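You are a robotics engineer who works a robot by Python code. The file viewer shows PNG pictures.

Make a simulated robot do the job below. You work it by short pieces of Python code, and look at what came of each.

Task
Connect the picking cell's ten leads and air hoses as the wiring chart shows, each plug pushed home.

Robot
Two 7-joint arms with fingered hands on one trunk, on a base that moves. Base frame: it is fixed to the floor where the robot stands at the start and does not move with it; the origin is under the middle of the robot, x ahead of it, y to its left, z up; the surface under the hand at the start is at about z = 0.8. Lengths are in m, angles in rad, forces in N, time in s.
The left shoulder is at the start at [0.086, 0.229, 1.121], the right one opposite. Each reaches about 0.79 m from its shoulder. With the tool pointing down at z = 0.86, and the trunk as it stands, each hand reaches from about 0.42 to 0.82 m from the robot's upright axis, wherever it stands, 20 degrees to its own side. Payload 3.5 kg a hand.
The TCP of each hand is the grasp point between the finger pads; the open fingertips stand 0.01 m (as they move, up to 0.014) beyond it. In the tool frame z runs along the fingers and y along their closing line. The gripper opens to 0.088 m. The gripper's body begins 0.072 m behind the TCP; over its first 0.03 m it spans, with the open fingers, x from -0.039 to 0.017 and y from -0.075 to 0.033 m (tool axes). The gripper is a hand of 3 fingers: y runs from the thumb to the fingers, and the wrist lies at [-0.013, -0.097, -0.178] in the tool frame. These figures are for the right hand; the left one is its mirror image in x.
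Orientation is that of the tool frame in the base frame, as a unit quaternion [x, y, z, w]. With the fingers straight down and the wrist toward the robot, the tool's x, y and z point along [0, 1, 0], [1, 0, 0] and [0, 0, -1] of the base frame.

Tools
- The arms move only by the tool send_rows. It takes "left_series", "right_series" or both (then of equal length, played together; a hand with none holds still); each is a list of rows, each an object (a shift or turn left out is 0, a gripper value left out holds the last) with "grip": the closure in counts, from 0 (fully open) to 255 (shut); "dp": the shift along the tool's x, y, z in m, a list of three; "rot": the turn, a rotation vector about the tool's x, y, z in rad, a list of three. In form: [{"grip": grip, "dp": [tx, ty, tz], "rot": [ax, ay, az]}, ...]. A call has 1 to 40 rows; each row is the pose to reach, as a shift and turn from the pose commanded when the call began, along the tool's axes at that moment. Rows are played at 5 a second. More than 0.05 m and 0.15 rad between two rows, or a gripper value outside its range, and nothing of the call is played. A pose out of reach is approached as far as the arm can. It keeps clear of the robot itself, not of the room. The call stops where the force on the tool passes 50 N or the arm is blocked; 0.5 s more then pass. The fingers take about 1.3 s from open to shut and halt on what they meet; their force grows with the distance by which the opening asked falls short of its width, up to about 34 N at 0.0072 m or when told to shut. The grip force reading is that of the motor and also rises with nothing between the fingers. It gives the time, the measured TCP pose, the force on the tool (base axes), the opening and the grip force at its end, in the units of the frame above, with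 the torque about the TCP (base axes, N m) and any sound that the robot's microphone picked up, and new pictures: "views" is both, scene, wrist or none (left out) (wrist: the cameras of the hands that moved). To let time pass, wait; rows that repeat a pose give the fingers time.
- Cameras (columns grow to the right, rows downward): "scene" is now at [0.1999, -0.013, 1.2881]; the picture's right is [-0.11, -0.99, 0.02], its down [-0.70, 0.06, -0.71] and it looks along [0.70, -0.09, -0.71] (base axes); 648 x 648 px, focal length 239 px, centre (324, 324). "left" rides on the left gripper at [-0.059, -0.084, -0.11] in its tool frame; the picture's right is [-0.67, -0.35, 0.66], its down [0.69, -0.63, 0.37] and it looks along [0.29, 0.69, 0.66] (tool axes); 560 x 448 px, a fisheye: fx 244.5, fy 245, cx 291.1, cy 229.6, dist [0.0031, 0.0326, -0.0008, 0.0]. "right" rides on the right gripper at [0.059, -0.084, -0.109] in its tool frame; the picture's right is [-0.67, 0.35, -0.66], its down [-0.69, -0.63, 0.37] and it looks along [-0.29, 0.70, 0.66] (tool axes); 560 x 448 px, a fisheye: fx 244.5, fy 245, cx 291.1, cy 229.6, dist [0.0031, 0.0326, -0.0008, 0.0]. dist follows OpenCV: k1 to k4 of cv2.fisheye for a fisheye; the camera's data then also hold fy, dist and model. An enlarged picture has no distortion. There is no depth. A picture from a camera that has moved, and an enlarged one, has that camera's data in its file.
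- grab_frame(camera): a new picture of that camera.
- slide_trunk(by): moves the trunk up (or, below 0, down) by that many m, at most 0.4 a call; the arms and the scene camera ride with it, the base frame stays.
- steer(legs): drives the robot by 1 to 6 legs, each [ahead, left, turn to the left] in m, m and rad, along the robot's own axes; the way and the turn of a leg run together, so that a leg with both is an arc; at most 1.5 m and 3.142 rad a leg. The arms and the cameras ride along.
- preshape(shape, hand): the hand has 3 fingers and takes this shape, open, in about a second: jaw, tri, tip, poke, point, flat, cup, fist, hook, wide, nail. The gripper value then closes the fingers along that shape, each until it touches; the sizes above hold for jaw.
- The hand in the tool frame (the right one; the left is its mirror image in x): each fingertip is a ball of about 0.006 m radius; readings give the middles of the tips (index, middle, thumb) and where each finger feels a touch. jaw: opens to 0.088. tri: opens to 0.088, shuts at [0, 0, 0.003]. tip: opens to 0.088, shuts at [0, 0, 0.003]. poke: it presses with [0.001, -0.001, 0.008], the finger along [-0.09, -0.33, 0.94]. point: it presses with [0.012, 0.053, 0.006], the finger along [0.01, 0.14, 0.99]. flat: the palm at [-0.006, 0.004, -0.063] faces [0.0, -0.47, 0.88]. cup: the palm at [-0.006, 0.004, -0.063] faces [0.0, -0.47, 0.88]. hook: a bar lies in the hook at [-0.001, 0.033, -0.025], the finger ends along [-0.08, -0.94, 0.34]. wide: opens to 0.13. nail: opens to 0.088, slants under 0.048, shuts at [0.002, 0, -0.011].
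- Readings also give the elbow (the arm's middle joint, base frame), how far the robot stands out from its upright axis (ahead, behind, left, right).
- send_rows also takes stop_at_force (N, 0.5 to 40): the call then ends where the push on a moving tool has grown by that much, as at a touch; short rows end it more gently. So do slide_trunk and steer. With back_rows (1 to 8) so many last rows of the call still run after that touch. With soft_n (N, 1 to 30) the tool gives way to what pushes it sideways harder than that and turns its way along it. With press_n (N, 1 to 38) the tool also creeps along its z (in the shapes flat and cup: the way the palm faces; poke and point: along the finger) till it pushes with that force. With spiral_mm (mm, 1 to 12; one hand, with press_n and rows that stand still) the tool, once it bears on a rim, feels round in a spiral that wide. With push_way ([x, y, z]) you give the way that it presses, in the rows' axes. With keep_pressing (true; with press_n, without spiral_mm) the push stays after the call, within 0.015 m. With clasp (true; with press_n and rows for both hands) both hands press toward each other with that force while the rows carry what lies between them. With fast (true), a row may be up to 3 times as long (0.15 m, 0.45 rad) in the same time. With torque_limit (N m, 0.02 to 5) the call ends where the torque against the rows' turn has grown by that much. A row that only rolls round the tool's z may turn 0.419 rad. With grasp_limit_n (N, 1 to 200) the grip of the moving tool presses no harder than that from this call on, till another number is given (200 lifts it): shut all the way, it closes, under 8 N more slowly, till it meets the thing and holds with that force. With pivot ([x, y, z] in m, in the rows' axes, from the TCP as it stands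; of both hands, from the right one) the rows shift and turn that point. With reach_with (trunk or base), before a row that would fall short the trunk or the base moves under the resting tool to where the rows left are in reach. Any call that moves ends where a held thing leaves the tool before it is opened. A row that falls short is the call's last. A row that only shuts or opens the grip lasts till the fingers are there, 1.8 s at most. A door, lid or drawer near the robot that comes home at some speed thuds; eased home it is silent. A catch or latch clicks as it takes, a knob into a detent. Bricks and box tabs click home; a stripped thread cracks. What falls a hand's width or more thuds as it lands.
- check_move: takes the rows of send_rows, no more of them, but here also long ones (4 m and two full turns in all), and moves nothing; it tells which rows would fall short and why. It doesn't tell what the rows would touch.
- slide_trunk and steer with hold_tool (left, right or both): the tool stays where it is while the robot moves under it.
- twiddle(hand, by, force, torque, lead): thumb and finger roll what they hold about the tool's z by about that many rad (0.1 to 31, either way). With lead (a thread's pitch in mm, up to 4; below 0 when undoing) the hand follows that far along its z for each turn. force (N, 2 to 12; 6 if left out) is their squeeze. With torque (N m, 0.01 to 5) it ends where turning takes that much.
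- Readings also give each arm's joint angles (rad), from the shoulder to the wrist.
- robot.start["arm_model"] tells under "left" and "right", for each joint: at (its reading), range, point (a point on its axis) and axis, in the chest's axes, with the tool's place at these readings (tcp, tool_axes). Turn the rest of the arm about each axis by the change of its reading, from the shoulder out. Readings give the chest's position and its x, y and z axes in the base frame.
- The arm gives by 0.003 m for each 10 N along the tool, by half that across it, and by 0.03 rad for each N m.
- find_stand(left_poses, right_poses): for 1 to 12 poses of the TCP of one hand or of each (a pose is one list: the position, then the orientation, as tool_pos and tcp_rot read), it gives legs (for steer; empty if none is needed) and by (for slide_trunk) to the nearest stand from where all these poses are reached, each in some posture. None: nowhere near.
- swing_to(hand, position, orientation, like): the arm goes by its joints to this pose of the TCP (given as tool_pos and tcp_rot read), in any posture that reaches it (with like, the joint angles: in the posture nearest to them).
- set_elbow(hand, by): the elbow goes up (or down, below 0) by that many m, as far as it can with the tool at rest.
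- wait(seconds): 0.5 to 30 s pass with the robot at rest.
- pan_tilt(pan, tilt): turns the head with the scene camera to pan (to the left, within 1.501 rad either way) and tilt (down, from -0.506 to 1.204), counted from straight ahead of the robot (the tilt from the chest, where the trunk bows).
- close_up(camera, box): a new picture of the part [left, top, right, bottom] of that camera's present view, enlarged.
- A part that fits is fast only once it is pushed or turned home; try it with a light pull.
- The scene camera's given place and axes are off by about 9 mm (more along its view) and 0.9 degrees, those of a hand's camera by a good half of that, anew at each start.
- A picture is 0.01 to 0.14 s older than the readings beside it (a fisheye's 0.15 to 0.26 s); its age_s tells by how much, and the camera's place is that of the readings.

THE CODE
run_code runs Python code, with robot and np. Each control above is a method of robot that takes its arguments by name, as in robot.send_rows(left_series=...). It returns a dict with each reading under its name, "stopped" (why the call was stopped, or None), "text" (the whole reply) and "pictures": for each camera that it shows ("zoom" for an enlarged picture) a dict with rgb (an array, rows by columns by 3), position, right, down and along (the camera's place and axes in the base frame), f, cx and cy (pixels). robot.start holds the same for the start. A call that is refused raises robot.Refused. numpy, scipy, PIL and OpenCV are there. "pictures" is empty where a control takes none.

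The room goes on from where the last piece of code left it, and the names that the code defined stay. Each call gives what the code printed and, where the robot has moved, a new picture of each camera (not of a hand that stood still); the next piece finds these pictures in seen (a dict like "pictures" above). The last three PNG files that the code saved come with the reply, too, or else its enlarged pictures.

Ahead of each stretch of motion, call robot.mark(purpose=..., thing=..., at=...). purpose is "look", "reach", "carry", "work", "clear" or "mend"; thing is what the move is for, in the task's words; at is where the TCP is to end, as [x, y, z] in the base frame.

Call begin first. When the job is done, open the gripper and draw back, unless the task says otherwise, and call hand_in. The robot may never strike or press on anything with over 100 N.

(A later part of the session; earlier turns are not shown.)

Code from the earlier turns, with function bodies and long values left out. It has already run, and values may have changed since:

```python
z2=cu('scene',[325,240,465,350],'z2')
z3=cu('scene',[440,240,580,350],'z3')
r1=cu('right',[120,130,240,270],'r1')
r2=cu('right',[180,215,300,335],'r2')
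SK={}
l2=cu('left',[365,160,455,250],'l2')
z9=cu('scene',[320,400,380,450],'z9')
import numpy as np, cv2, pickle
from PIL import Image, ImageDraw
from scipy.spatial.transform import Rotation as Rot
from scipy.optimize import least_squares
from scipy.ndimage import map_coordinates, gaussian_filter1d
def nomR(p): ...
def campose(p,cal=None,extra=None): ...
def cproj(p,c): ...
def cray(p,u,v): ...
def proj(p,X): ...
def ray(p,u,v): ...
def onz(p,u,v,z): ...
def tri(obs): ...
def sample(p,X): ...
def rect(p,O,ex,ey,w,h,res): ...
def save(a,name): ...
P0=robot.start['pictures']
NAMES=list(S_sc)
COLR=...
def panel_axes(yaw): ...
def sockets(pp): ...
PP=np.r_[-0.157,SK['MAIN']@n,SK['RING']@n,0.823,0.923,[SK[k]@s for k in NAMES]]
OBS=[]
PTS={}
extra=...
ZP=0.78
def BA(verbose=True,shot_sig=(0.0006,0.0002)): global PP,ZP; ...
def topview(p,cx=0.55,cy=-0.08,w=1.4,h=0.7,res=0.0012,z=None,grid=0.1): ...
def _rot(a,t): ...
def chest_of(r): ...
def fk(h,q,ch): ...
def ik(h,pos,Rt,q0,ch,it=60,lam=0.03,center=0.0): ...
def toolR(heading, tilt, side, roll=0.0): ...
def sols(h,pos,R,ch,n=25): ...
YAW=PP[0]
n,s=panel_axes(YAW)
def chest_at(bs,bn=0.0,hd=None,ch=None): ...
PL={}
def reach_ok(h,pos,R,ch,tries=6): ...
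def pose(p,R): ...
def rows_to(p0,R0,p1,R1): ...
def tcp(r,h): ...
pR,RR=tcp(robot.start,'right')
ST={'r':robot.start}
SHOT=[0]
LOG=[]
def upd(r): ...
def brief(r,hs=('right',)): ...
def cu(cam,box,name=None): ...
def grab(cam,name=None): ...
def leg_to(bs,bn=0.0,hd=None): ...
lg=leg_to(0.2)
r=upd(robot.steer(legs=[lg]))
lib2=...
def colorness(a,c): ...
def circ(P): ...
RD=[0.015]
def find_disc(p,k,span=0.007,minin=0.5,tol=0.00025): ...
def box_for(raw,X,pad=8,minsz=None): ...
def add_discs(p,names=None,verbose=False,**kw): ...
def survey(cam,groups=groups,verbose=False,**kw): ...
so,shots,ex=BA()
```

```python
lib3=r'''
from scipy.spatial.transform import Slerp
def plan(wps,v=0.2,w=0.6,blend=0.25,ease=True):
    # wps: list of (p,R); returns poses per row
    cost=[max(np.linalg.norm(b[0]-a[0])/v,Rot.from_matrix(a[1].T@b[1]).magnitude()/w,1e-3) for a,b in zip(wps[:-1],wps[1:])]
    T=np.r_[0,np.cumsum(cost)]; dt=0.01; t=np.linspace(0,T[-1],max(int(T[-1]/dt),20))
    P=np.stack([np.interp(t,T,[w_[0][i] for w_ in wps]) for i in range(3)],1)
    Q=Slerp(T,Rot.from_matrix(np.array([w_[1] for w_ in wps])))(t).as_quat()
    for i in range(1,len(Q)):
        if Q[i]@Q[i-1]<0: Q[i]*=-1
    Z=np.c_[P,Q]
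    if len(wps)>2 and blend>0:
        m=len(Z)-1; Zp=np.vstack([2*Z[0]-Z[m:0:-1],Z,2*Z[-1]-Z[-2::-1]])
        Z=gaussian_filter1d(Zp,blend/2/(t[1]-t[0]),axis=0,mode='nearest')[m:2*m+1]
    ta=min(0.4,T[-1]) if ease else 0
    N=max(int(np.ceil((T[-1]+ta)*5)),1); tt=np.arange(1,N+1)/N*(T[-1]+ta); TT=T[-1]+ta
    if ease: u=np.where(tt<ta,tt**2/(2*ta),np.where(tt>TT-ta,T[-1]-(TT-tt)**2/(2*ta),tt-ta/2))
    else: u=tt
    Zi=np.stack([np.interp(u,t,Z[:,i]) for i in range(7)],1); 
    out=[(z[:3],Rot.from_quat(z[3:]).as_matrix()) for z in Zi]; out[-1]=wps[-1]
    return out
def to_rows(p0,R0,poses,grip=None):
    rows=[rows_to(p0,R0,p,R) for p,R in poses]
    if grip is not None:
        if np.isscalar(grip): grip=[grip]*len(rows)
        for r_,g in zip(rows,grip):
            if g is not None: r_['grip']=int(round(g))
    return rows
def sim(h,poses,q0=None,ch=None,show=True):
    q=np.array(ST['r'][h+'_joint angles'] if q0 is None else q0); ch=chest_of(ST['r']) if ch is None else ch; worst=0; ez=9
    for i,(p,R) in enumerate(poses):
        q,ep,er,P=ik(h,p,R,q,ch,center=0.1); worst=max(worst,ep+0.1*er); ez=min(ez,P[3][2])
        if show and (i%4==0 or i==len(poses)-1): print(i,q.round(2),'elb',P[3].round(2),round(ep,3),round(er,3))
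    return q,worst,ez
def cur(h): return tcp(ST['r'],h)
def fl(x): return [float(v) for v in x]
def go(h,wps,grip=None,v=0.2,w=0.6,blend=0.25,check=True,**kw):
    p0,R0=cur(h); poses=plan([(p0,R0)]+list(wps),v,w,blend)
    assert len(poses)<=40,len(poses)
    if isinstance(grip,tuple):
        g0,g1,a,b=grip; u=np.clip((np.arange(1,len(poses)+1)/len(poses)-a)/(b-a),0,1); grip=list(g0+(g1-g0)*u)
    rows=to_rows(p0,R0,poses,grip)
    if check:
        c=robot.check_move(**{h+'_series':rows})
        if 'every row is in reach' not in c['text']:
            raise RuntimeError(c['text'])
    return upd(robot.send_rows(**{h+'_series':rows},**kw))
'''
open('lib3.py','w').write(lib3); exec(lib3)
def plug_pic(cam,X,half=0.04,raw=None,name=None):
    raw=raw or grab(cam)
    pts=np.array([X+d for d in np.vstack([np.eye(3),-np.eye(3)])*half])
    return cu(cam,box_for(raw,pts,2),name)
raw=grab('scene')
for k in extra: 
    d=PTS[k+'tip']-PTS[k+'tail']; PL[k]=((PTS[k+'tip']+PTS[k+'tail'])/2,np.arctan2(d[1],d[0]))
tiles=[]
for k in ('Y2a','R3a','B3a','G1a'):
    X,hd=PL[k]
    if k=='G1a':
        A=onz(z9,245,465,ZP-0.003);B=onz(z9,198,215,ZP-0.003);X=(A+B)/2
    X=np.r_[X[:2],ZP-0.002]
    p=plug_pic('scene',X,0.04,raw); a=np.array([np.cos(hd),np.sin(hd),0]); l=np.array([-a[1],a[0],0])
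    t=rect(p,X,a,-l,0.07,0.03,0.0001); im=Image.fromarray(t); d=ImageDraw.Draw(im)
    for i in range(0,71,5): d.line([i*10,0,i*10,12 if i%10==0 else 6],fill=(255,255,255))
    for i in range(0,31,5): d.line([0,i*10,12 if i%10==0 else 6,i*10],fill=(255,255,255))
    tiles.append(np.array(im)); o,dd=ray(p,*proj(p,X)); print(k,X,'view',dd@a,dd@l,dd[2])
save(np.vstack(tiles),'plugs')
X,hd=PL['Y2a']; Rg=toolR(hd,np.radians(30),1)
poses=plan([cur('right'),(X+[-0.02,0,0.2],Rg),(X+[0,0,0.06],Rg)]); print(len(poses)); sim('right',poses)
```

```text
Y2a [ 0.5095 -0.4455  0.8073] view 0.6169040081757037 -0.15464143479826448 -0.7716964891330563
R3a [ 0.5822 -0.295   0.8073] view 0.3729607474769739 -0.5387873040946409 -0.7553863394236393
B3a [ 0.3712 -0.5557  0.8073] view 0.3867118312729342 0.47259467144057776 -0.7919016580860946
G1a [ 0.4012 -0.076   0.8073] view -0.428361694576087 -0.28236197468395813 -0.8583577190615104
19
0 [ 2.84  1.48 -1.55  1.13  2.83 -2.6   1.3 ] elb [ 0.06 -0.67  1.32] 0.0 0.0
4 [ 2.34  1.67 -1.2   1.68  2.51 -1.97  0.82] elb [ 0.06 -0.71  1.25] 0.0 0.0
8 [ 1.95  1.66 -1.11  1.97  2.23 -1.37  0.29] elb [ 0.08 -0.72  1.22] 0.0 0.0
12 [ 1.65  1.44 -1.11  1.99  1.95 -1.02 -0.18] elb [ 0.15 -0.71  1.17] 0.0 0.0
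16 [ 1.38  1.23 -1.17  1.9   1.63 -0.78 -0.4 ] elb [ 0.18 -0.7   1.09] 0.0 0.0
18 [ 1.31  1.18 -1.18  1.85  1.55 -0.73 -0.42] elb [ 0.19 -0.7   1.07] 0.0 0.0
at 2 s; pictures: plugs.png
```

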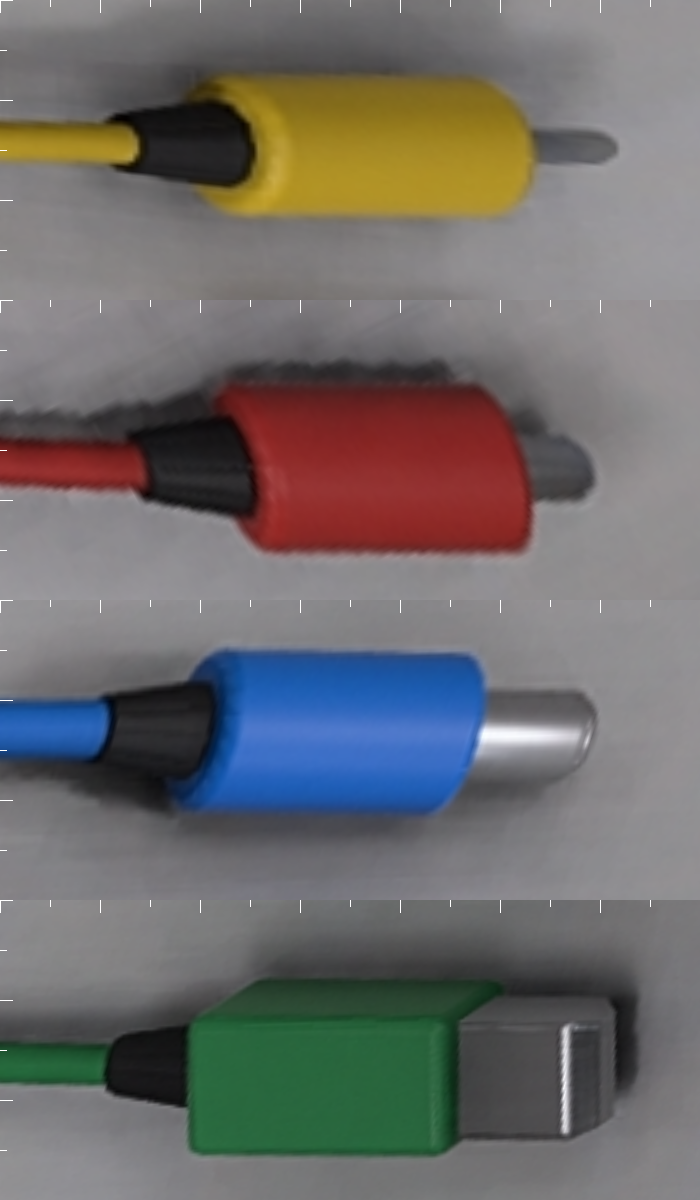

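```python
X,hd=PL['Y2a']; Rg=toolR(hd,np.radians(30),1)
a=np.array([np.cos(hd),np.sin(hd),0])
tgt=X-0.005*a+[0,0,0.05]
robot.mark(purpose='reach',thing='first plug of the yellow lead (VISION UNIT: GRIP)',at=fl(X-0.005*a))
r=go('right',[(X-0.03*a+[0,0,0.2],Rg),(tgt,Rg)],grip=(0,190,0.2,0.8)); print(r['text']); print(tgt, Rot.from_matrix(cur('right')[1].T@Rg).as_rotvec())
```

```text
clock: 6.5
left_tool_pos: [0.3903, -0.2803, 1.3852]
left_tcp_rot: [0.763, 0.647, -0.001, 0.0]
left_ft_force: [0.1, -0.1, 0.2]
left_ft_torque: [-0.02, 0.0, 0.0]
left_width: 0.0876
left_gripper_force: 0.1
left_shape: jaw
left_fingertips: [[-0.0049, 0.0487, 0.0036], [0.0089, 0.0494, 0.0037], [0.0003, -0.0495, 0.0004]]
left_joint angles: [2.834, 0.595, -1.477, 0.88, 2.758, -2.33, 1.78]
left_elbow: [0.2284, -0.0338, 1.3853]
right_tool_pos: [0.5037, -0.4459, 0.858]
right_tcp_rot: [0.137, 0.956, -0.037, 0.256]
right_ft_force: [-0.1, -1.1, 0.9]
right_ft_torque: [0.0, 0.0, -0.02]
right_width: 0.0224
right_gripper_force: 0.0
right_shape: jaw
right_fingertips: [[0.0046, 0.017, 0.0031], [-0.009, 0.0161, 0.004], [0.0007, -0.0175, 0.0019]]
right_joint angles: [1.452, 1.225, -1.407, 1.89, 1.478, -0.578, -0.367]
right_elbow: [0.1923, -0.6958, 1.0985]
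right joints allow a turn about the tool's z of: [0.0, -4.538]
trunk travel left (down, up): [-0.173, 0.281]
robot x, y, heading: [-0.0363, -0.1991, -0.167]
stands out: [0.591, 0.246, 0.286, 0.527]
chest position: [0.0029, -0.2056, 1.092]
chest axes: [[0.9641, -0.1599, -0.2119], [0.1638, 0.9865, 0.0011], [0.2088, -0.0358, 0.9773]]
head pan, tilt: [-0.112, 0.572]
[ 0.5047 -0.4441  0.8594] [-0.0017 -0.0002 -0.0017]
at 6 s; pictures: scene, right
```

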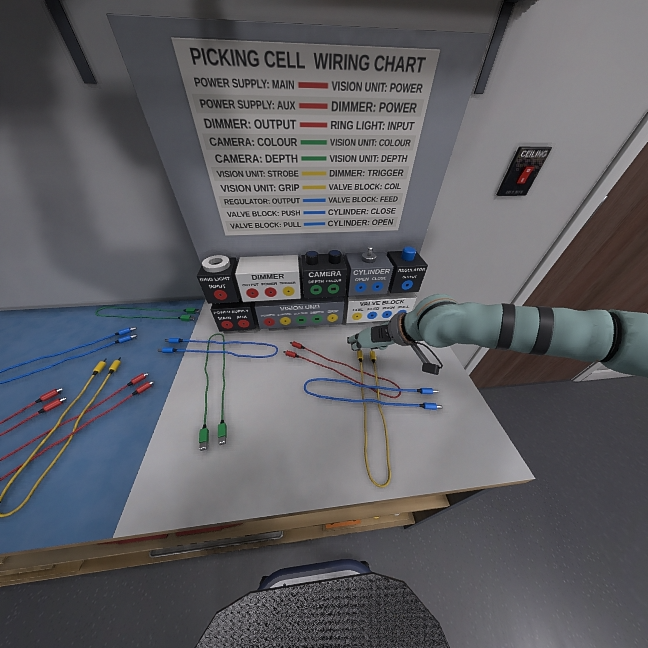

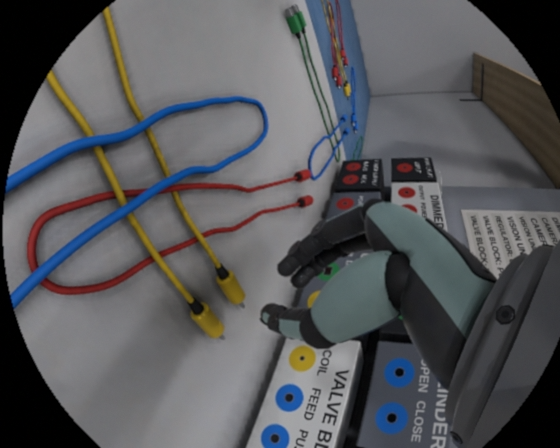

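```python
raw=grab('right')
for k in NAMES:
    uv=proj(raw,SK[k])
    if 15<uv[0]<545 and 15<uv[1]<440:
        X=np.array([SK[k]+d for d in (0.022*s,-0.022*s,[0,0,.022],[0,0,-.022])])
        p=cu('right',box_for(raw,X,4)); add_discs(p,[k],verbose=True,span=0.009)
survey('scene');survey('left')
so,shots,ex=BA()
print(dict(zip(NAMES,PP[5:].round(4).tolist()))); print(shots); print(ex)
h1=cu('scene',[340,285,455,385],'h1')
rawl=grab('left','rawl')
h2=plug_pic('left',cur('right')[0]+cur('right')[1]@[0,-0.04,-0.06],0.11,rawl,'h2')
```

```text
r2 OPEN [ 7.   -4.95] 13.98 90 0.02
r2 CLOSE [ 5.48 -4.85] 13.98 90 0.02
r2 COIL [ 7.23 -1.38] 13.95 90 0.03
r2 FEED [ 5.64 -1.37] 13.92 90 0.02
r2 PUSH [ 4.12 -1.24] 13.96 69 0.02
scene ['RING', 'D_OUT', 'D_POW', 'D_TRIG', 'MAIN', 'AUX', 'V_POW', 'V_STR']
scene ['C_DEP', 'C_COL', 'V_COL', 'V_DEP', 'V_GRIP']
scene ['OPEN', 'CLOSE', 'REG', 'COIL', 'FEED', 'PUSH']
left ['RING', 'D_OUT', 'D_POW', 'D_TRIG', 'MAIN', 'AUX', 'V_POW', 'V_STR']
left ['C_DEP', 'C_COL', 'V_COL', 'V_DEP', 'V_GRIP']
left ['OPEN', 'CLOSE', 'REG', 'COIL', 'FEED', 'PUSH', 'PULL']
rms 0.29886420974540323 n 216
scene [ 0.0181 -0.0028  0.0025 -0.0051 -0.0066  0.0016] +- [0.0015 0.0008 0.0009 0.0008 0.0013 0.0017]
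left [-0.0035  0.0055 -0.0049  0.0012 -0.0032  0.0034] +- [0.0012 0.0011 0.0011 0.001  0.0009 0.0018]
right [ 0.0094  0.0088  0.0012 -0.0015 -0.0071  0.0014] +- [0.0013 0.001  0.001  0.0014 0.0007 0.0016]
panel [-0.1578  0.6978  0.6978  0.8342  0.9343] +- [0.0013 0.0009 0.0009 0.002  0.0019 0.001 ] ZP 0.8038 0.0021
{'RING': 0.021, 'D_OUT': 0.0969, 'D_POW': 0.141, 'D_TRIG': 0.185, 'C_DEP': 0.254, 'C_COL': 0.2981, 'MAIN': 0.011, 'AUX': 0.055, 'V_POW': 0.124, 'V_STR': 0.1681, 'V_COL': 0.2121, 'V_DEP': 0.2561, 'V_GRIP': 0.3002, 'OPEN': 0.3692, 'CLOSE': 0.4132, 'REG': 0.4933, 'COIL': 0.3712, 'FEED': 0.4153, 'PUSH': 0.4594, 'PULL': 0.5035}
['l0', 'l1', 'l2', 'r0', 'r1', 'r2', 's0', 's1', 's2']
[[-0.0001 -0.0003 -0.0004 -0.0001 -0.     -0.    ]
 [ 0.0022  0.0012  0.0011  0.0004 -0.0004  0.0001]
 [-0.0021 -0.0008 -0.0007 -0.0003  0.0003 -0.0001]
 [ 0.0001 -0.0003  0.0002 -0.0002 -0.      0.0001]
 [ 0.0002  0.0003 -0.      0.0001  0.      0.    ]
 [-0.0002  0.0001 -0.0001  0.0001 -0.     -0.0001]
 [-0.     -0.0007  0.     -0.0001  0.      0.0001]
 [ 0.      0.0004  0.0001  0.0001  0.     -0.    ]
 [ 0.0001  0.0002 -0.0001  0.     -0.     -0.    ]]
at 6 s; pictures: h1.png, rawl.png, h2.png
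```

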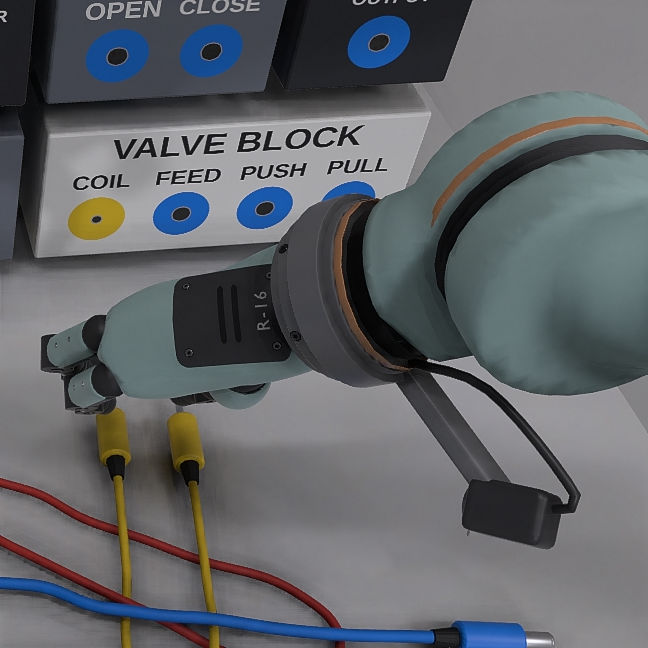

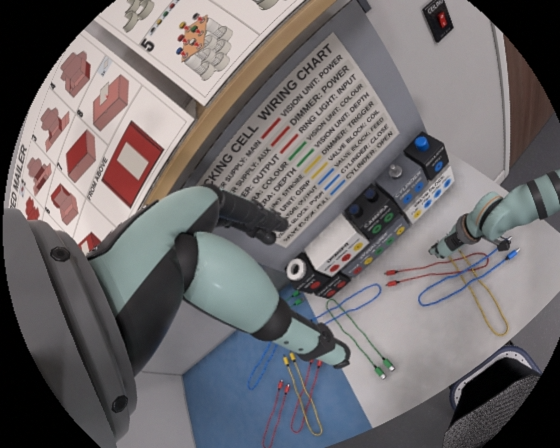

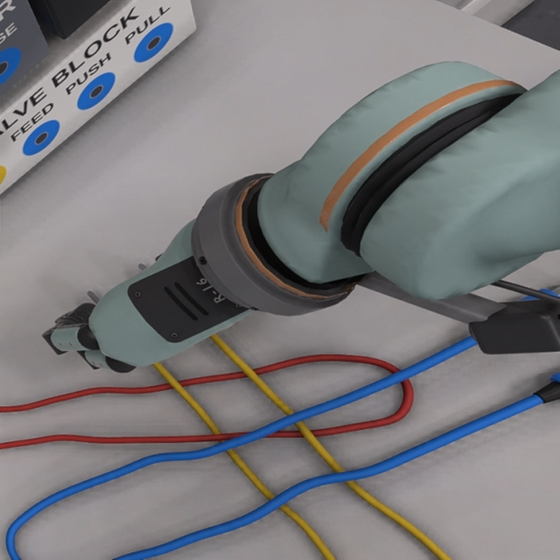

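```python
lib4=r'''
from scipy.spatial import ConvexHull
DIM={'y':dict(R=0.007,L=0.024,rp=0.00175,Lp=0.014,e=0.0012),'r':dict(R=0.007,L=0.024,rp=0.00275,Lp=0.0095,e=0.0012),
     'b':dict(R=0.007,L=0.024,rp=0.004,Lp=0.014,e=0.0012),'g':dict(R=0.007,H=0.007,L=0.024,rp=0.00585,hp=0.004,Lp=0.014,e=0.0012)}
_th=np.linspace(0,2*np.pi,48,endpoint=False)
def ring(x,r): return np.c_[np.full(48,x),r*np.cos(_th),r*np.sin(_th)]
def rbox(x0,x1,w,h,e):
    P=[]
    U=np.array([[np.cos(a)*np.cos(b),np.cos(a)*np.sin(b),np.sin(a)] for a in np.linspace(0,np.pi/2,4) for b in np.linspace(0,np.pi/2,4)])
    for sx,x in((-1,x0+e),(1,x1-e)):
        for sy in(-1,1):
            for sz in(-1,1): P.append(np.array([x,sy*(w-e),sz*(h-e)])+e*U*[sx,sy,sz])
    return np.vstack(P)
def parts(c,D=None):
    D=D or DIM[c]; R,L,e=D['R'],D['L'],D['e']
    rel=np.vstack([ring(-L,D.get('r1',0.0045)),ring(-L-0.010,D.get('r2',0.003))])
    if c=='g':
        return dict(body=rbox(-L,0,R,D['H'],e),rel=rel,pin=rbox(0,D['Lp'],D['rp'],D['hp'],0.0006))
    aa=np.linspace(0,np.pi/2,4)
    body=np.vstack([ring(-e+e*np.sin(a),R-e+e*np.cos(a)) for a in aa]+[ring(-L+e-e*np.sin(a),R-e+e*np.cos(a)) for a in aa])
    pin=np.vstack([ring(0,D['rp']),ring(D['Lp']-0.002,D['rp']),ring(D['Lp'],max(D['rp']-0.0013,0.0005))])
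    return dict(body=body,rel=rel,pin=pin)
def plugR(hd,pitch=0.,roll=0.): return Rot.from_euler('ZYX',[hd,-pitch,roll]).as_matrix()
def outline(p,X,Rm,pts,N=90):
    uv=proj(p,X+pts@Rm.T); v=ConvexHull(uv).vertices; A=uv[v]; B=np.roll(A,-1,0); ln=np.linalg.norm(B-A,axis=1); cs=np.r_[0,np.cumsum(ln)]
    t=(np.arange(N)+.5)/N*cs[-1]; j=np.searchsorted(cs,t)-1; f=(t-cs[j])/ln[j]
    q=A[j]+f[:,None]*(B-A)[j]; d=(B-A)[j]/ln[j][:,None]; nr=np.c_[d[:,1],-d[:,0]]
    i0=v[j]; i1=np.roll(v,-1)[j]
    return q,nr,(i0,i1,f),A
def inside(A,q,m=0):
    return np.array([cv2.pointPolygonTest(A.astype(np.float32).reshape(-1,1,2),(float(a),float(b)),True)>-m for a,b in q])
def edges(p,c,X,Rm,span,D=None):
    pt=parts(c,D); q,nr,ix,A=outline(p,X,Rm,pt['body'])
    R_,t_=campose(p); mpp=abs(((X-t_)@R_)[2])/p['f']; sp=max(span/mpp,3)
    if '_col' not in p or p['_colc']!=c:
        a=p['rgb'].astype(float); p['_col']=colorness(a,c)/(a.sum(-1)/3+25); p['_colr']=colorness(a,c); p['_colc']=c
    rr=np.arange(-sp-3,sp+3.01,0.5); U=q[:,None,:]+nr[:,None,:]*rr[None,:,None]-0.5
    v=map_coordinates(p['_colr'],[U[...,1],U[...,0]],order=1,mode='nearest')
    vn=map_coordinates(p['_col'],[U[...,1],U[...,0]],order=1,mode='nearest')
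    g=-gaussian_filter1d(v,2.0,axis=1,order=1,mode='nearest'); gn=-gaussian_filter1d(vn,2.0,axis=1,order=1,mode='nearest')
    gs=np.where(gn>0.3*np.percentile(gn.max(1),60),g,0)
    j=gs[:,3:-3].argmax(1)+3; i=np.arange(len(j)); den=g[i,j-1]-2*g[i,j]+g[i,j+1]
    off=rr[j]+0.5*np.clip(0.5*(g[i,j-1]-g[i,j+1])/np.where(np.abs(den)<1e-9,-1,den),-1,1)
    H,W=p['rgb'].shape[:2]
    ok=(gs[i,j]>0.15*np.percentile(gs[i,j],80))&(q[:,0]>3)&(q[:,0]<W-3)&(q[:,1]>3)&(q[:,1]<H-3)
    cam=(t_-X)@Rm
    for nm,vis in(('rel',cam[0]<-0.024),('pin',cam[0]>0)):
        if vis: ok&=~inside(outline(p,X,Rm,pt[nm],8)[3],q,2)
    if 'mask' in p:
        e=(q+nr*(off+3)[:,None]).astype(int).clip(0,[W-1,H-1]); ok&=~p['mask'][e[:,1],e[:,0]]
    return (q+nr*off[:,None])[ok],nr[ok],tuple(a[ok] for a in ix),mpp
def fit_plug(pics,c,x0,sig=(0.01,0.01,0.01,0.3,0.3,0.3),spans=(0.005,0.003,0.002,0.001,0.0007,0.0005),dims=(),shift=0.0003,prior=None):
    # x = front-face centre (3), heading, pitch, roll
    x0=np.array(x0,float); m=len(pics); D0=dict(DIM[c]); x=np.r_[x0,np.zeros(2*m),[D0[k] for k in dims]]
    sig=np.array(sig,float); sig[5]=sig[5] if c=='g' else 1e-4
    def DD(x):
        D=dict(D0); D.update(zip(dims,x[6+2*m:])); return D
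    for span in spans:
        E=[]
        for i,p in enumerate(pics):
            R_,t_=campose(p); E.append(edges(p,c,x[:3]+R_[:,:2]@x[6+2*i:8+2*i],plugR(*x[3:6]),span,DD(x)))
        sc=max(span*0.25,0.00012)
        def res(x):
            pts=parts(c,DD(x))['body']; Rm=plugR(*x[3:6]); r=[]
            for i,(p,(e,nr,(i0,i1,f),mpp)) in enumerate(zip(pics,E)):
                R_,t_=campose(p); X=x[:3]+R_[:,:2]@x[6+2*i:8+2*i]
                q=proj(p,X+pts[i0]@Rm.T)*(1-f)[:,None]+proj(p,X+pts[i1]@Rm.T)*f[:,None]
                r.append(((q-e)*nr).sum(1)*mpp)
            return r
        def f(x):
            r=np.concatenate([a/max(sc,0.6*e[3]) for a,e in zip(res(x),E)]); r=np.sign(r)*np.sqrt(np.log1p(r*r))*0.8
            return np.r_[r,(x[:6]-x0)/sig,x[6:6+2*m]/shift,(x[6+2*m:]-[D0[k] for k in dims])/0.002,[] if prior is None else prior(x[:6])]
        so=least_squares(f,x,x_scale=np.r_[[0.001]*3,[0.03]*3,[0.001]*(2*m+len(dims))]); x=so.x
    sd=np.sqrt(np.diag(np.linalg.inv(so.jac.T@so.jac))); r=res(x)
    inl=[(int((np.abs(a)<0.0003).sum()),len(a),round(float(np.median(np.abs(a)))*1000,2) if len(a) else 0) for a in r]
    return dict(x=x[:6],sd=sd[:6],sh=x[6:6+2*m].reshape(-1,2),D=DD(x),inl=inl,E=E,pics=pics,c=c)
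def overlay(F,name=None,size=420,half=0.034,extra=None):
    T=[]; x=F['x']; Rm=plugR(*x[3:6])
    for i,p in enumerate(F['pics']):
        R_,t_=campose(p); X=x[:3]+R_[:,:2]@F['sh'][i]; c0=proj(p,X-0.008*Rm[:,0]); hs=half/F['E'][i][3]; k=size/(2*hs)
        M=np.array([[k,0,size/2-k*c0[0]+0.5*k-0.5],[0,k,size/2-k*c0[1]+0.5*k-0.5]]); im=cv2.warpAffine(p['rgb'],M,(size,size),flags=cv2.INTER_CUBIC)
        tf=lambda u:((u-c0)*k+size/2-0.5)
        for nm,pts in parts(F['c'],F['D']).items():
            A=tf(outline(p,X,Rm,pts,8)[3]); cv2.polylines(im,[(A*16).astype(np.int32)],True,(0,255,255),1,cv2.LINE_AA,4)
        for e in tf(F['E'][i][0]): cv2.circle(im,(int(e[0]*16),int(e[1]*16)),16,(255,0,255),-1,cv2.LINE_AA,4)
        if extra is not None:
            for Q in extra:
                A=tf(proj(p,Q)); cv2.polylines(im,[(A*16).astype(np.int32)],True,(255,255,255),1,cv2.LINE_AA,4)
        T.append(im)
    T=np.hstack(T)
    if name: save(T,name)
    return T
def showfit(F):
    x=F['x']; print('front',x[:3],'hd,pitch,roll',np.degrees(x[3:]).round(1),'sd',(F['sd'][:3]*1000).round(2),np.degrees(F['sd'][3:]).round(1),'inl',F['inl'],'sh',(F['sh']*1000).round(1).tolist())
'''
open('lib4.py','w').write(lib4); exec(lib4)
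so,shots,ex=BA(shot_sig=(0.001,0.0003))
raws={c:grab(c) for c in('right','scene','left')}
T=[]
for k in('Y2a','Y2b'):
    d=PTS[k+'tip']-PTS[k+'tail']; hd=np.arctan2(d[1],d[0]); a=d/np.linalg.norm(d); X=PTS[k+'tail']+0.034*a
    pics=[plug_pic(c,X-0.01*a,0.035,raws[c]) for c in('right','scene')]
    F=fit_plug(pics,'y',np.r_[X,hd,0,0],sig=(.005,.005,.005,.2,.1,1),dims=('R','L','e'),shift=0.001); showfit(F); print(F['D']); T.append(overlay(F))
    if k=='Y2a': FY=F
save(np.vstack(T),'fit')
```

```text
rms 0.2676293004503935 n 216
scene [ 0.0182 -0.0026  0.0028 -0.005  -0.0069  0.0012] +- [0.0017 0.0011 0.0013 0.0009 0.0013 0.0018]
left [-0.0032  0.0054 -0.0047  0.0011 -0.0033  0.0029] +- [0.0015 0.0013 0.0014 0.0011 0.001  0.0019]
right [ 0.0091  0.0088  0.0014 -0.0012 -0.0071  0.001 ] +- [0.0016 0.0012 0.0013 0.0014 0.0008 0.0017]
panel [-0.1582  0.6978  0.6978  0.8346  0.9348] +- [0.0017 0.0011 0.001  0.002  0.002  0.0013] ZP 0.8043 0.0022
front [ 0.5288 -0.4483  0.8051] hd,pitch,roll [-16.8  -0.8   0. ] sd [1.14 0.7  1.17] [0.2 0.4 0. ] inl [(79, 79, 0.02), (67, 77, 0.07)] sh [[-0.3, 0.3], [-1.1, -0.2]]
{'R': np.float64(0.006844853226255509), 'L': np.float64(0.02473354003941055), 'rp': 0.00175, 'Lp': 0.014, 'e': np.float64(0.0001844615946912566)}
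front [ 0.5183 -0.4792  0.8046] hd,pitch,roll [-16.7  -0.8  -0. ] sd [1.04 0.74 1.16] [0.2 0.5 0. ] inl [(76, 77, 0.02), (77, 77, 0.05)] sh [[-0.2, 0.1], [-0.6, -0.2]]
{'R': np.float64(0.006859858349275689), 'L': np.float64(0.025044340245980946), 'rp': 0.00175, 'Lp': 0.014, 'e': np.float64(0.00032796162731453695)}
at 6 s; pictures: fit.png
```

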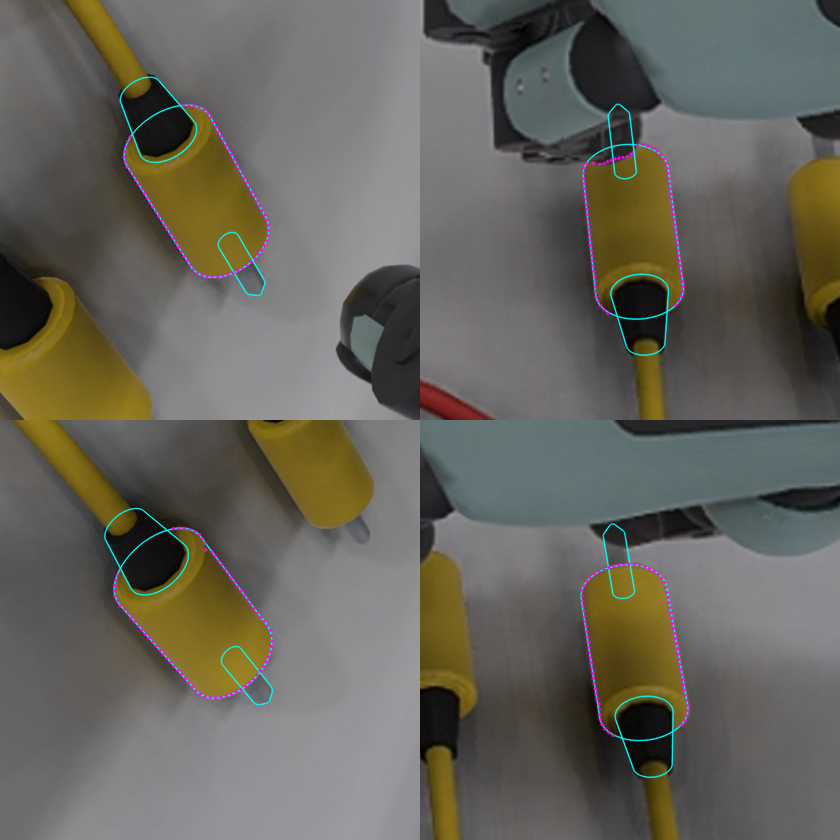

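```python
for c in 'yrb': DIM[c].update(R=0.0069,L=0.025,e=0.0004)
DIM['y']['Lp']=0.0135
FY0=FY
x=FY['x'].copy(); R_,t_=campose(FY['pics'][0]); x[:3]+=R_[:,:2]@FY['sh'][0]
hd=x[3]; a=np.array([np.cos(hd),np.sin(hd),0]); Rg=toolR(hd,np.radians(30),1)
G=x[:3]-0.018*a; G[2]=x[2]+0.004
print(G)
r=go('right',[(G+[0,0,0.025],Rg),(G+[0,0,0.004],Rg)],v=0.06); brief(r)
rawr=grab('right'); pr=plug_pic('right',x[:3]-0.01*a,0.035,rawr,'pr')
print(cur('right')[0]-G, r['right_fingertips'])
F=fit_plug([FY['pics'][0],pr],'y',FY['x'],sig=(.005,.005,.005,.2,.1,1),dims=('R','L','e'),shift=0.0002); showfit(F); print(F['D']); overlay(F,'fit');
```

```text
[ 0.5117 -0.4434  0.8089]
t 8.8 stopped: None 
right [0.5119, -0.4416, 0.8146] F [-0.2, 0.1, 0.2] T [-0.02, -0.03, 0.01] w 0.0225 gf 0.1 q [1.388, 1.148, -1.436, 1.81, 1.367, -0.51, -0.354] elb [0.199, -0.6893, 1.0777]
[0.0002 0.0018 0.0057] [[0.0046, 0.017, 0.0031], [-0.009, 0.0161, 0.004], [0.0007, -0.0175, 0.0019]]
front [ 0.5246 -0.4504  0.8085] hd,pitch,roll [-16.7  -0.9   0. ] sd [1.21 0.38 0.75] [0.6 0.7 0. ] inl [(78, 78, 0.01), (53, 55, 0.02)] sh [[0.0, -0.6], [-0.0, 0.6]]
{'R': np.float64(0.0066371951762830995), 'L': np.float64(0.024327994192149434), 'rp': 0.00175, 'Lp': 0.0135, 'e': np.float64(0.0005262019185412746)}
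at 9 s; pictures: scene, right, pr.png, fit.png
```

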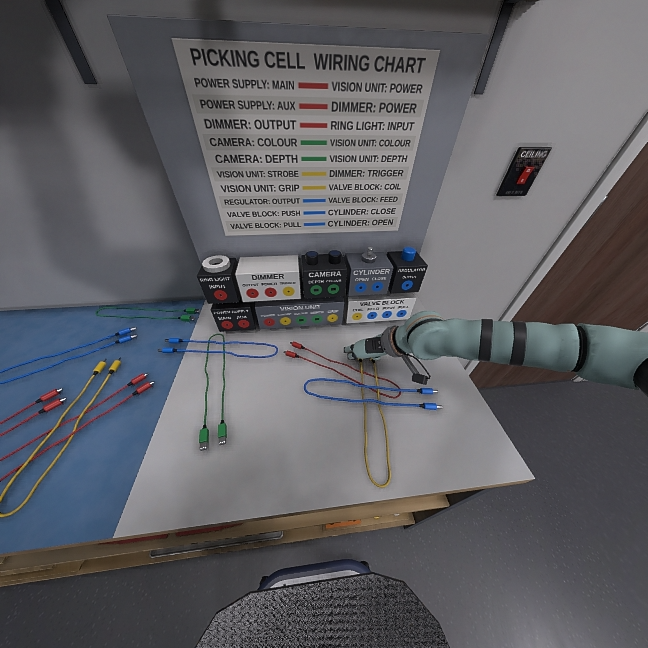

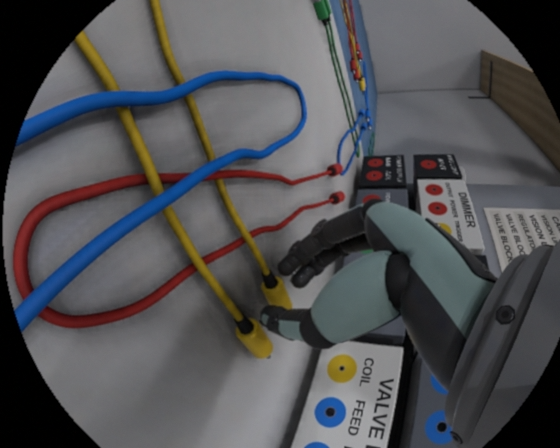

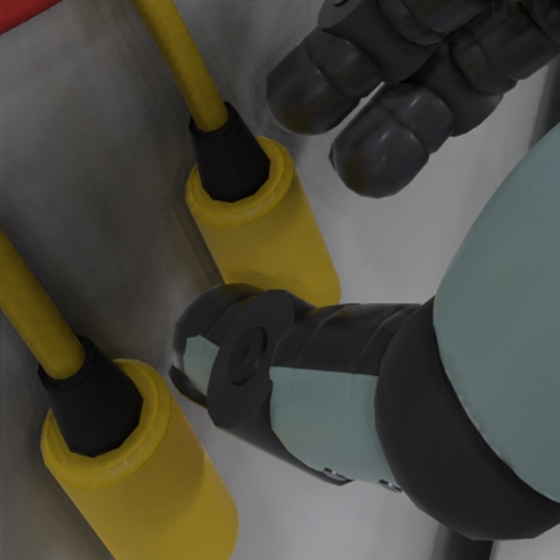

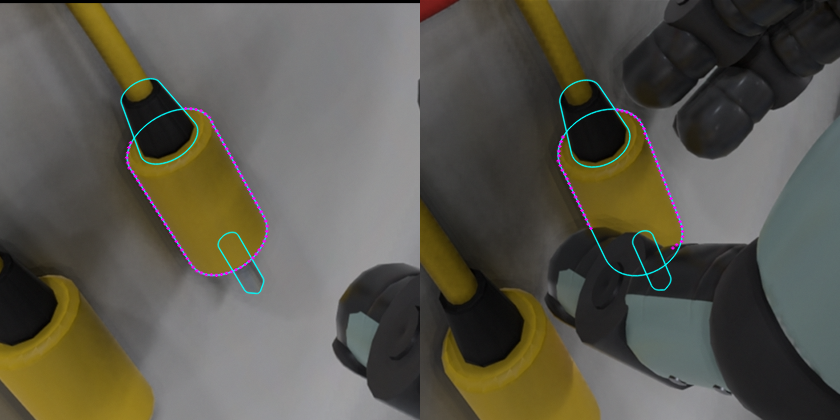

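```python
MOUNT={}
for h in('left','right'):
    p,R=tcp(robot.start,h); MOUNT[h]=(R.T@nomR(P0[h]),R.T@(P0[h]['position']-p)); print(h,MOUNT[h][1]); print(MOUNT[h][0].T)
def tcp_from(p):
    Rm,tm=MOUNT[p['cam']]; R=nomR(p)@Rm.T; return p['position']-R@tm,R
print('hover reading',LOG[1]['right_tool_pos'],'from picture',tcp_from(FY['pics'][0])[0],'target',tgt)
print('low reading',LOG[2]['right_tool_pos'],'from picture',tcp_from(pr)[0],'target',G+[0,0,.004])
for i in range(3):
    rr=robot.grab_frame(camera='right'); print(rr['pictures']['right']['position'],rr['pictures']['right']['along'],[k for k in rr if k not in('pictures',)])
for k in('COIL','FEED','CLOSE'):
    X=np.array([SK[k]+d for d in (0.022*s,-0.022*s,[0,0,.022],[0,0,-.022])])
    p=cu('right',box_for(rawr,X,4)); add_discs(p,[k],verbose=True)
print(LOG[2]['text'])
```

```text
left [-0.0575 -0.0838 -0.1088]
[[-0.6704 -0.3502  0.6541]
 [ 0.6854 -0.63    0.3652]
 [ 0.2842  0.6931  0.6624]]
right [ 0.0593 -0.083  -0.1085]
[[-0.6686  0.3482 -0.657 ]
 [-0.6858 -0.6301  0.364 ]
 [-0.2873  0.694   0.6601]]
hover reading [0.5037, -0.4459, 0.858] from picture [ 0.5027 -0.4448  0.8571] target [ 0.5047 -0.4441  0.8594]
low reading [0.5119, -0.4416, 0.8146] from picture [ 0.5103 -0.4429  0.8146] target [ 0.5117 -0.4434  0.8129]
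[ 0.3859 -0.4925  0.8798] [ 0.7494  0.5011 -0.4328] ['stopped', 'text', 'taken']
[ 0.3859 -0.4925  0.8798] [ 0.7494  0.5011 -0.4328] ['stopped', 'text', 'taken']
[ 0.3859 -0.4925  0.8798] [ 0.7494  0.5011 -0.4328] ['stopped', 'text', 'taken']
r3 COIL [0.98 1.82] 14.56 90 0.04
r3 FEED [0.83 1.75] 14.52 90 0.02
r3 CLOSE [1.02 1.42] 14.56 58 0.03
clock: 8.8
left_tool_pos: [0.3904, -0.2804, 1.3851]
left_tcp_rot: [0.763, 0.647, 0.0, -0.001]
left_ft_force: [0.0, -0.4, -0.3]
left_ft_torque: [-0.02, -0.01, 0.03]
left_width: 0.0876
left_gripper_force: 0.1
left_shape: jaw
left_fingertips: [[-0.0049, 0.0487, 0.0036], [0.0089, 0.0494, 0.0037], [0.0003, -0.0495, 0.0004]]
left_joint angles: [2.834, 0.595, -1.477, 0.881, 2.758, -2.328, 1.78]
left_elbow: [0.2254, -0.0358, 1.3845]
right_tool_pos: [0.5119, -0.4416, 0.8146]
right_tcp_rot: [0.141, 0.956, -0.037, 0.254]
right_ft_force: [-0.2, 0.1, 0.2]
right_ft_torque: [-0.02, -0.03, 0.01]
right_width: 0.0225
right_gripper_force: 0.1
right_shape: jaw
right_fingertips: [[0.0046, 0.017, 0.0031], [-0.009, 0.0161, 0.004], [0.0007, -0.0175, 0.0019]]
right_joint angles: [1.388, 1.148, -1.436, 1.81, 1.367, -0.51, -0.354]
right_elbow: [0.199, -0.6893, 1.0777]
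right joints allow a turn about the tool's z of: [2.793, -4.538]
trunk travel left (down, up): [-0.173, 0.281]
robot x, y, heading: [-0.0363, -0.1991, -0.167]
stands out: [0.598, 0.246, 0.286, 0.518]
chest position: [0.0028, -0.2055, 1.0923]
chest axes: [[0.9642, -0.1599, -0.2115], [0.1638, 0.9865, 0.0011], [0.2085, -0.0357, 0.9774]]
head pan, tilt: [-0.112, 0.572]
at 9 s; pictures: 097_zoom.png, 098_zoom.png, 099_zoom.png
```

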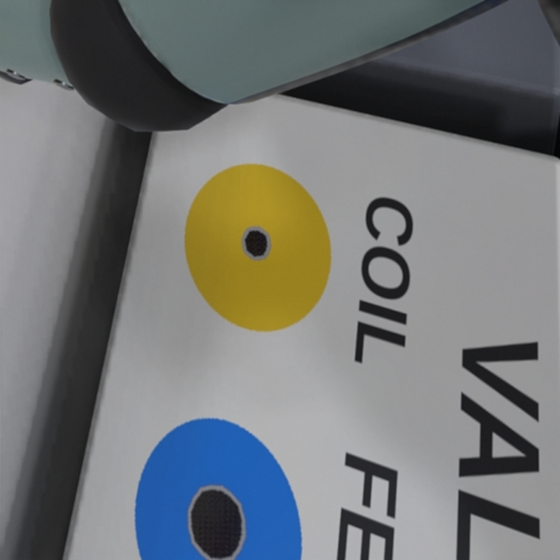

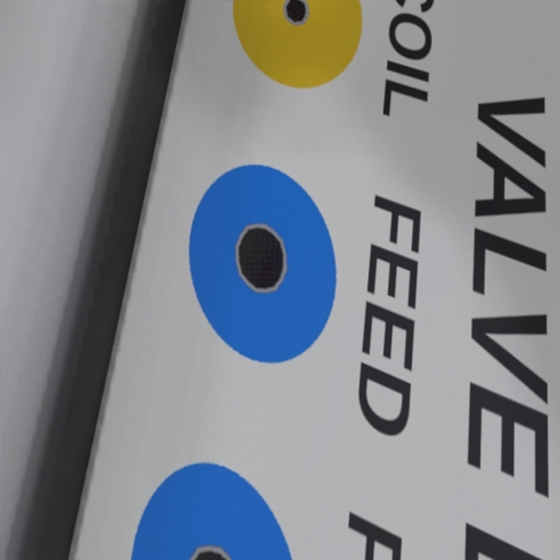

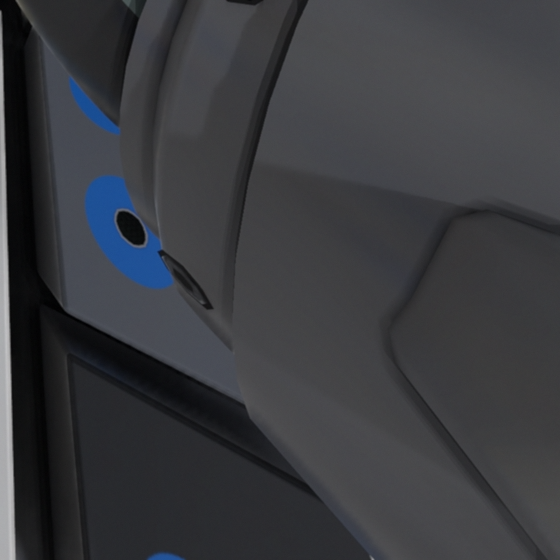

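```python
def rel(h,ds,grip=None,rots=None,**kw):
    # ds: list of base-frame shifts from the commanded pose, one per row
    R0=cur(h)[1]; rows=[]
    for i,d in enumerate(ds):
        row={'dp':fl(R0.T@np.asarray(d,float))}
        if rots is not None: row['rot']=fl(R0.T@np.asarray(rots[i],float))
        if grip is not None: row['grip']=int(grip if np.isscalar(grip) else grip[i])
        rows.append(row)
    return upd(robot.send_rows(**{h+'_series':rows},**kw))
r=rel('right',[[0,0,-0.001*i] for i in range(1,11)],stop_at_force=2.5); print(r['text'])
save(np.zeros((8,8,3),np.uint8),'dummy')
pr2=plug_pic('right',x[:3]-0.01*a,0.035,None,'pr'); print(tcp_from(pr2)[0])
```

```text
clock: 10.4
left_tool_pos: [0.3905, -0.2805, 1.385]
left_tcp_rot: [0.763, 0.647, 0.0, -0.001]
left_ft_force: [-0.5, -0.3, -0.6]
left_ft_torque: [-0.03, -0.01, 0.0]
left_width: 0.0876
left_gripper_force: 0.1
left_shape: jaw
left_fingertips: [[-0.0049, 0.0487, 0.0036], [0.0089, 0.0494, 0.0037], [0.0003, -0.0495, 0.0004]]
left_joint angles: [2.833, 0.595, -1.477, 0.881, 2.758, -2.328, 1.778]
left_elbow: [0.2254, -0.0358, 1.3845]
right_tool_pos: [0.5132, -0.442, 0.8134]
right_tcp_rot: [0.14, 0.956, -0.038, 0.255]
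right_ft_force: [0.3, 0.4, 2.2]
right_ft_torque: [-0.01, -0.01, -0.02]
right_width: 0.0217
right_gripper_force: 0.1
right_shape: jaw
right_fingertips: [[0.0048, 0.0171, 0.0038], [-0.009, 0.0161, 0.004], [0.0007, -0.0175, 0.0019]]
right_touch: [[0.0079, 0.0181, 0.0093], -, -]
right_joint angles: [1.384, 1.145, -1.435, 1.805, 1.363, -0.504, -0.356]
right_elbow: [0.2024, -0.6858, 1.0761]
right joints allow a turn about the tool's z of: [2.793, -4.538]
trunk travel left (down, up): [-0.173, 0.282]
robot x, y, heading: [-0.0363, -0.1991, -0.167]
stands out: [0.599, 0.246, 0.286, 0.517]
chest position: [0.0027, -0.2055, 1.0923]
chest axes: [[0.9642, -0.1599, -0.2114], [0.1638, 0.9865, 0.0011], [0.2083, -0.0357, 0.9774]]
head pan, tilt: [-0.112, 0.572]
stopped in row 6 (right hand): the force on the tool changed by as much as was asked; the commanded pose now lies on the row's line, as far along as the tool got
[ 0.5106 -0.4433  0.8129]
at 10 s; pictures: scene, dummy.png, pr.png
```

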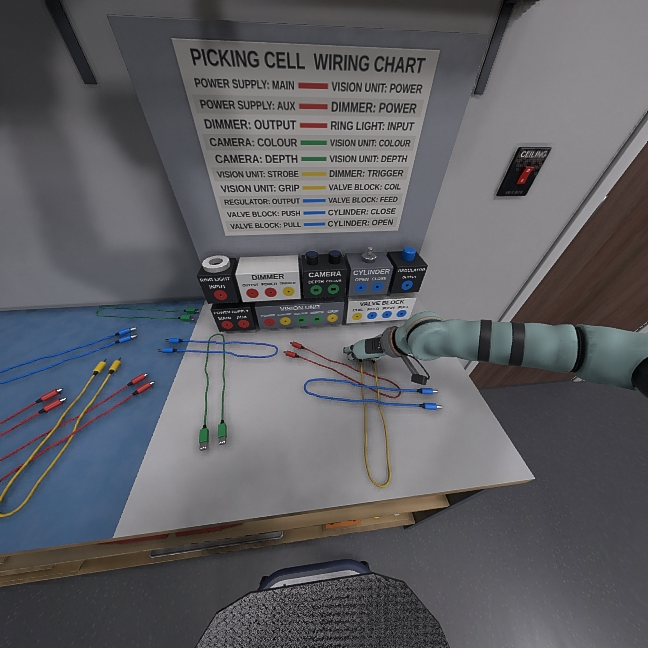

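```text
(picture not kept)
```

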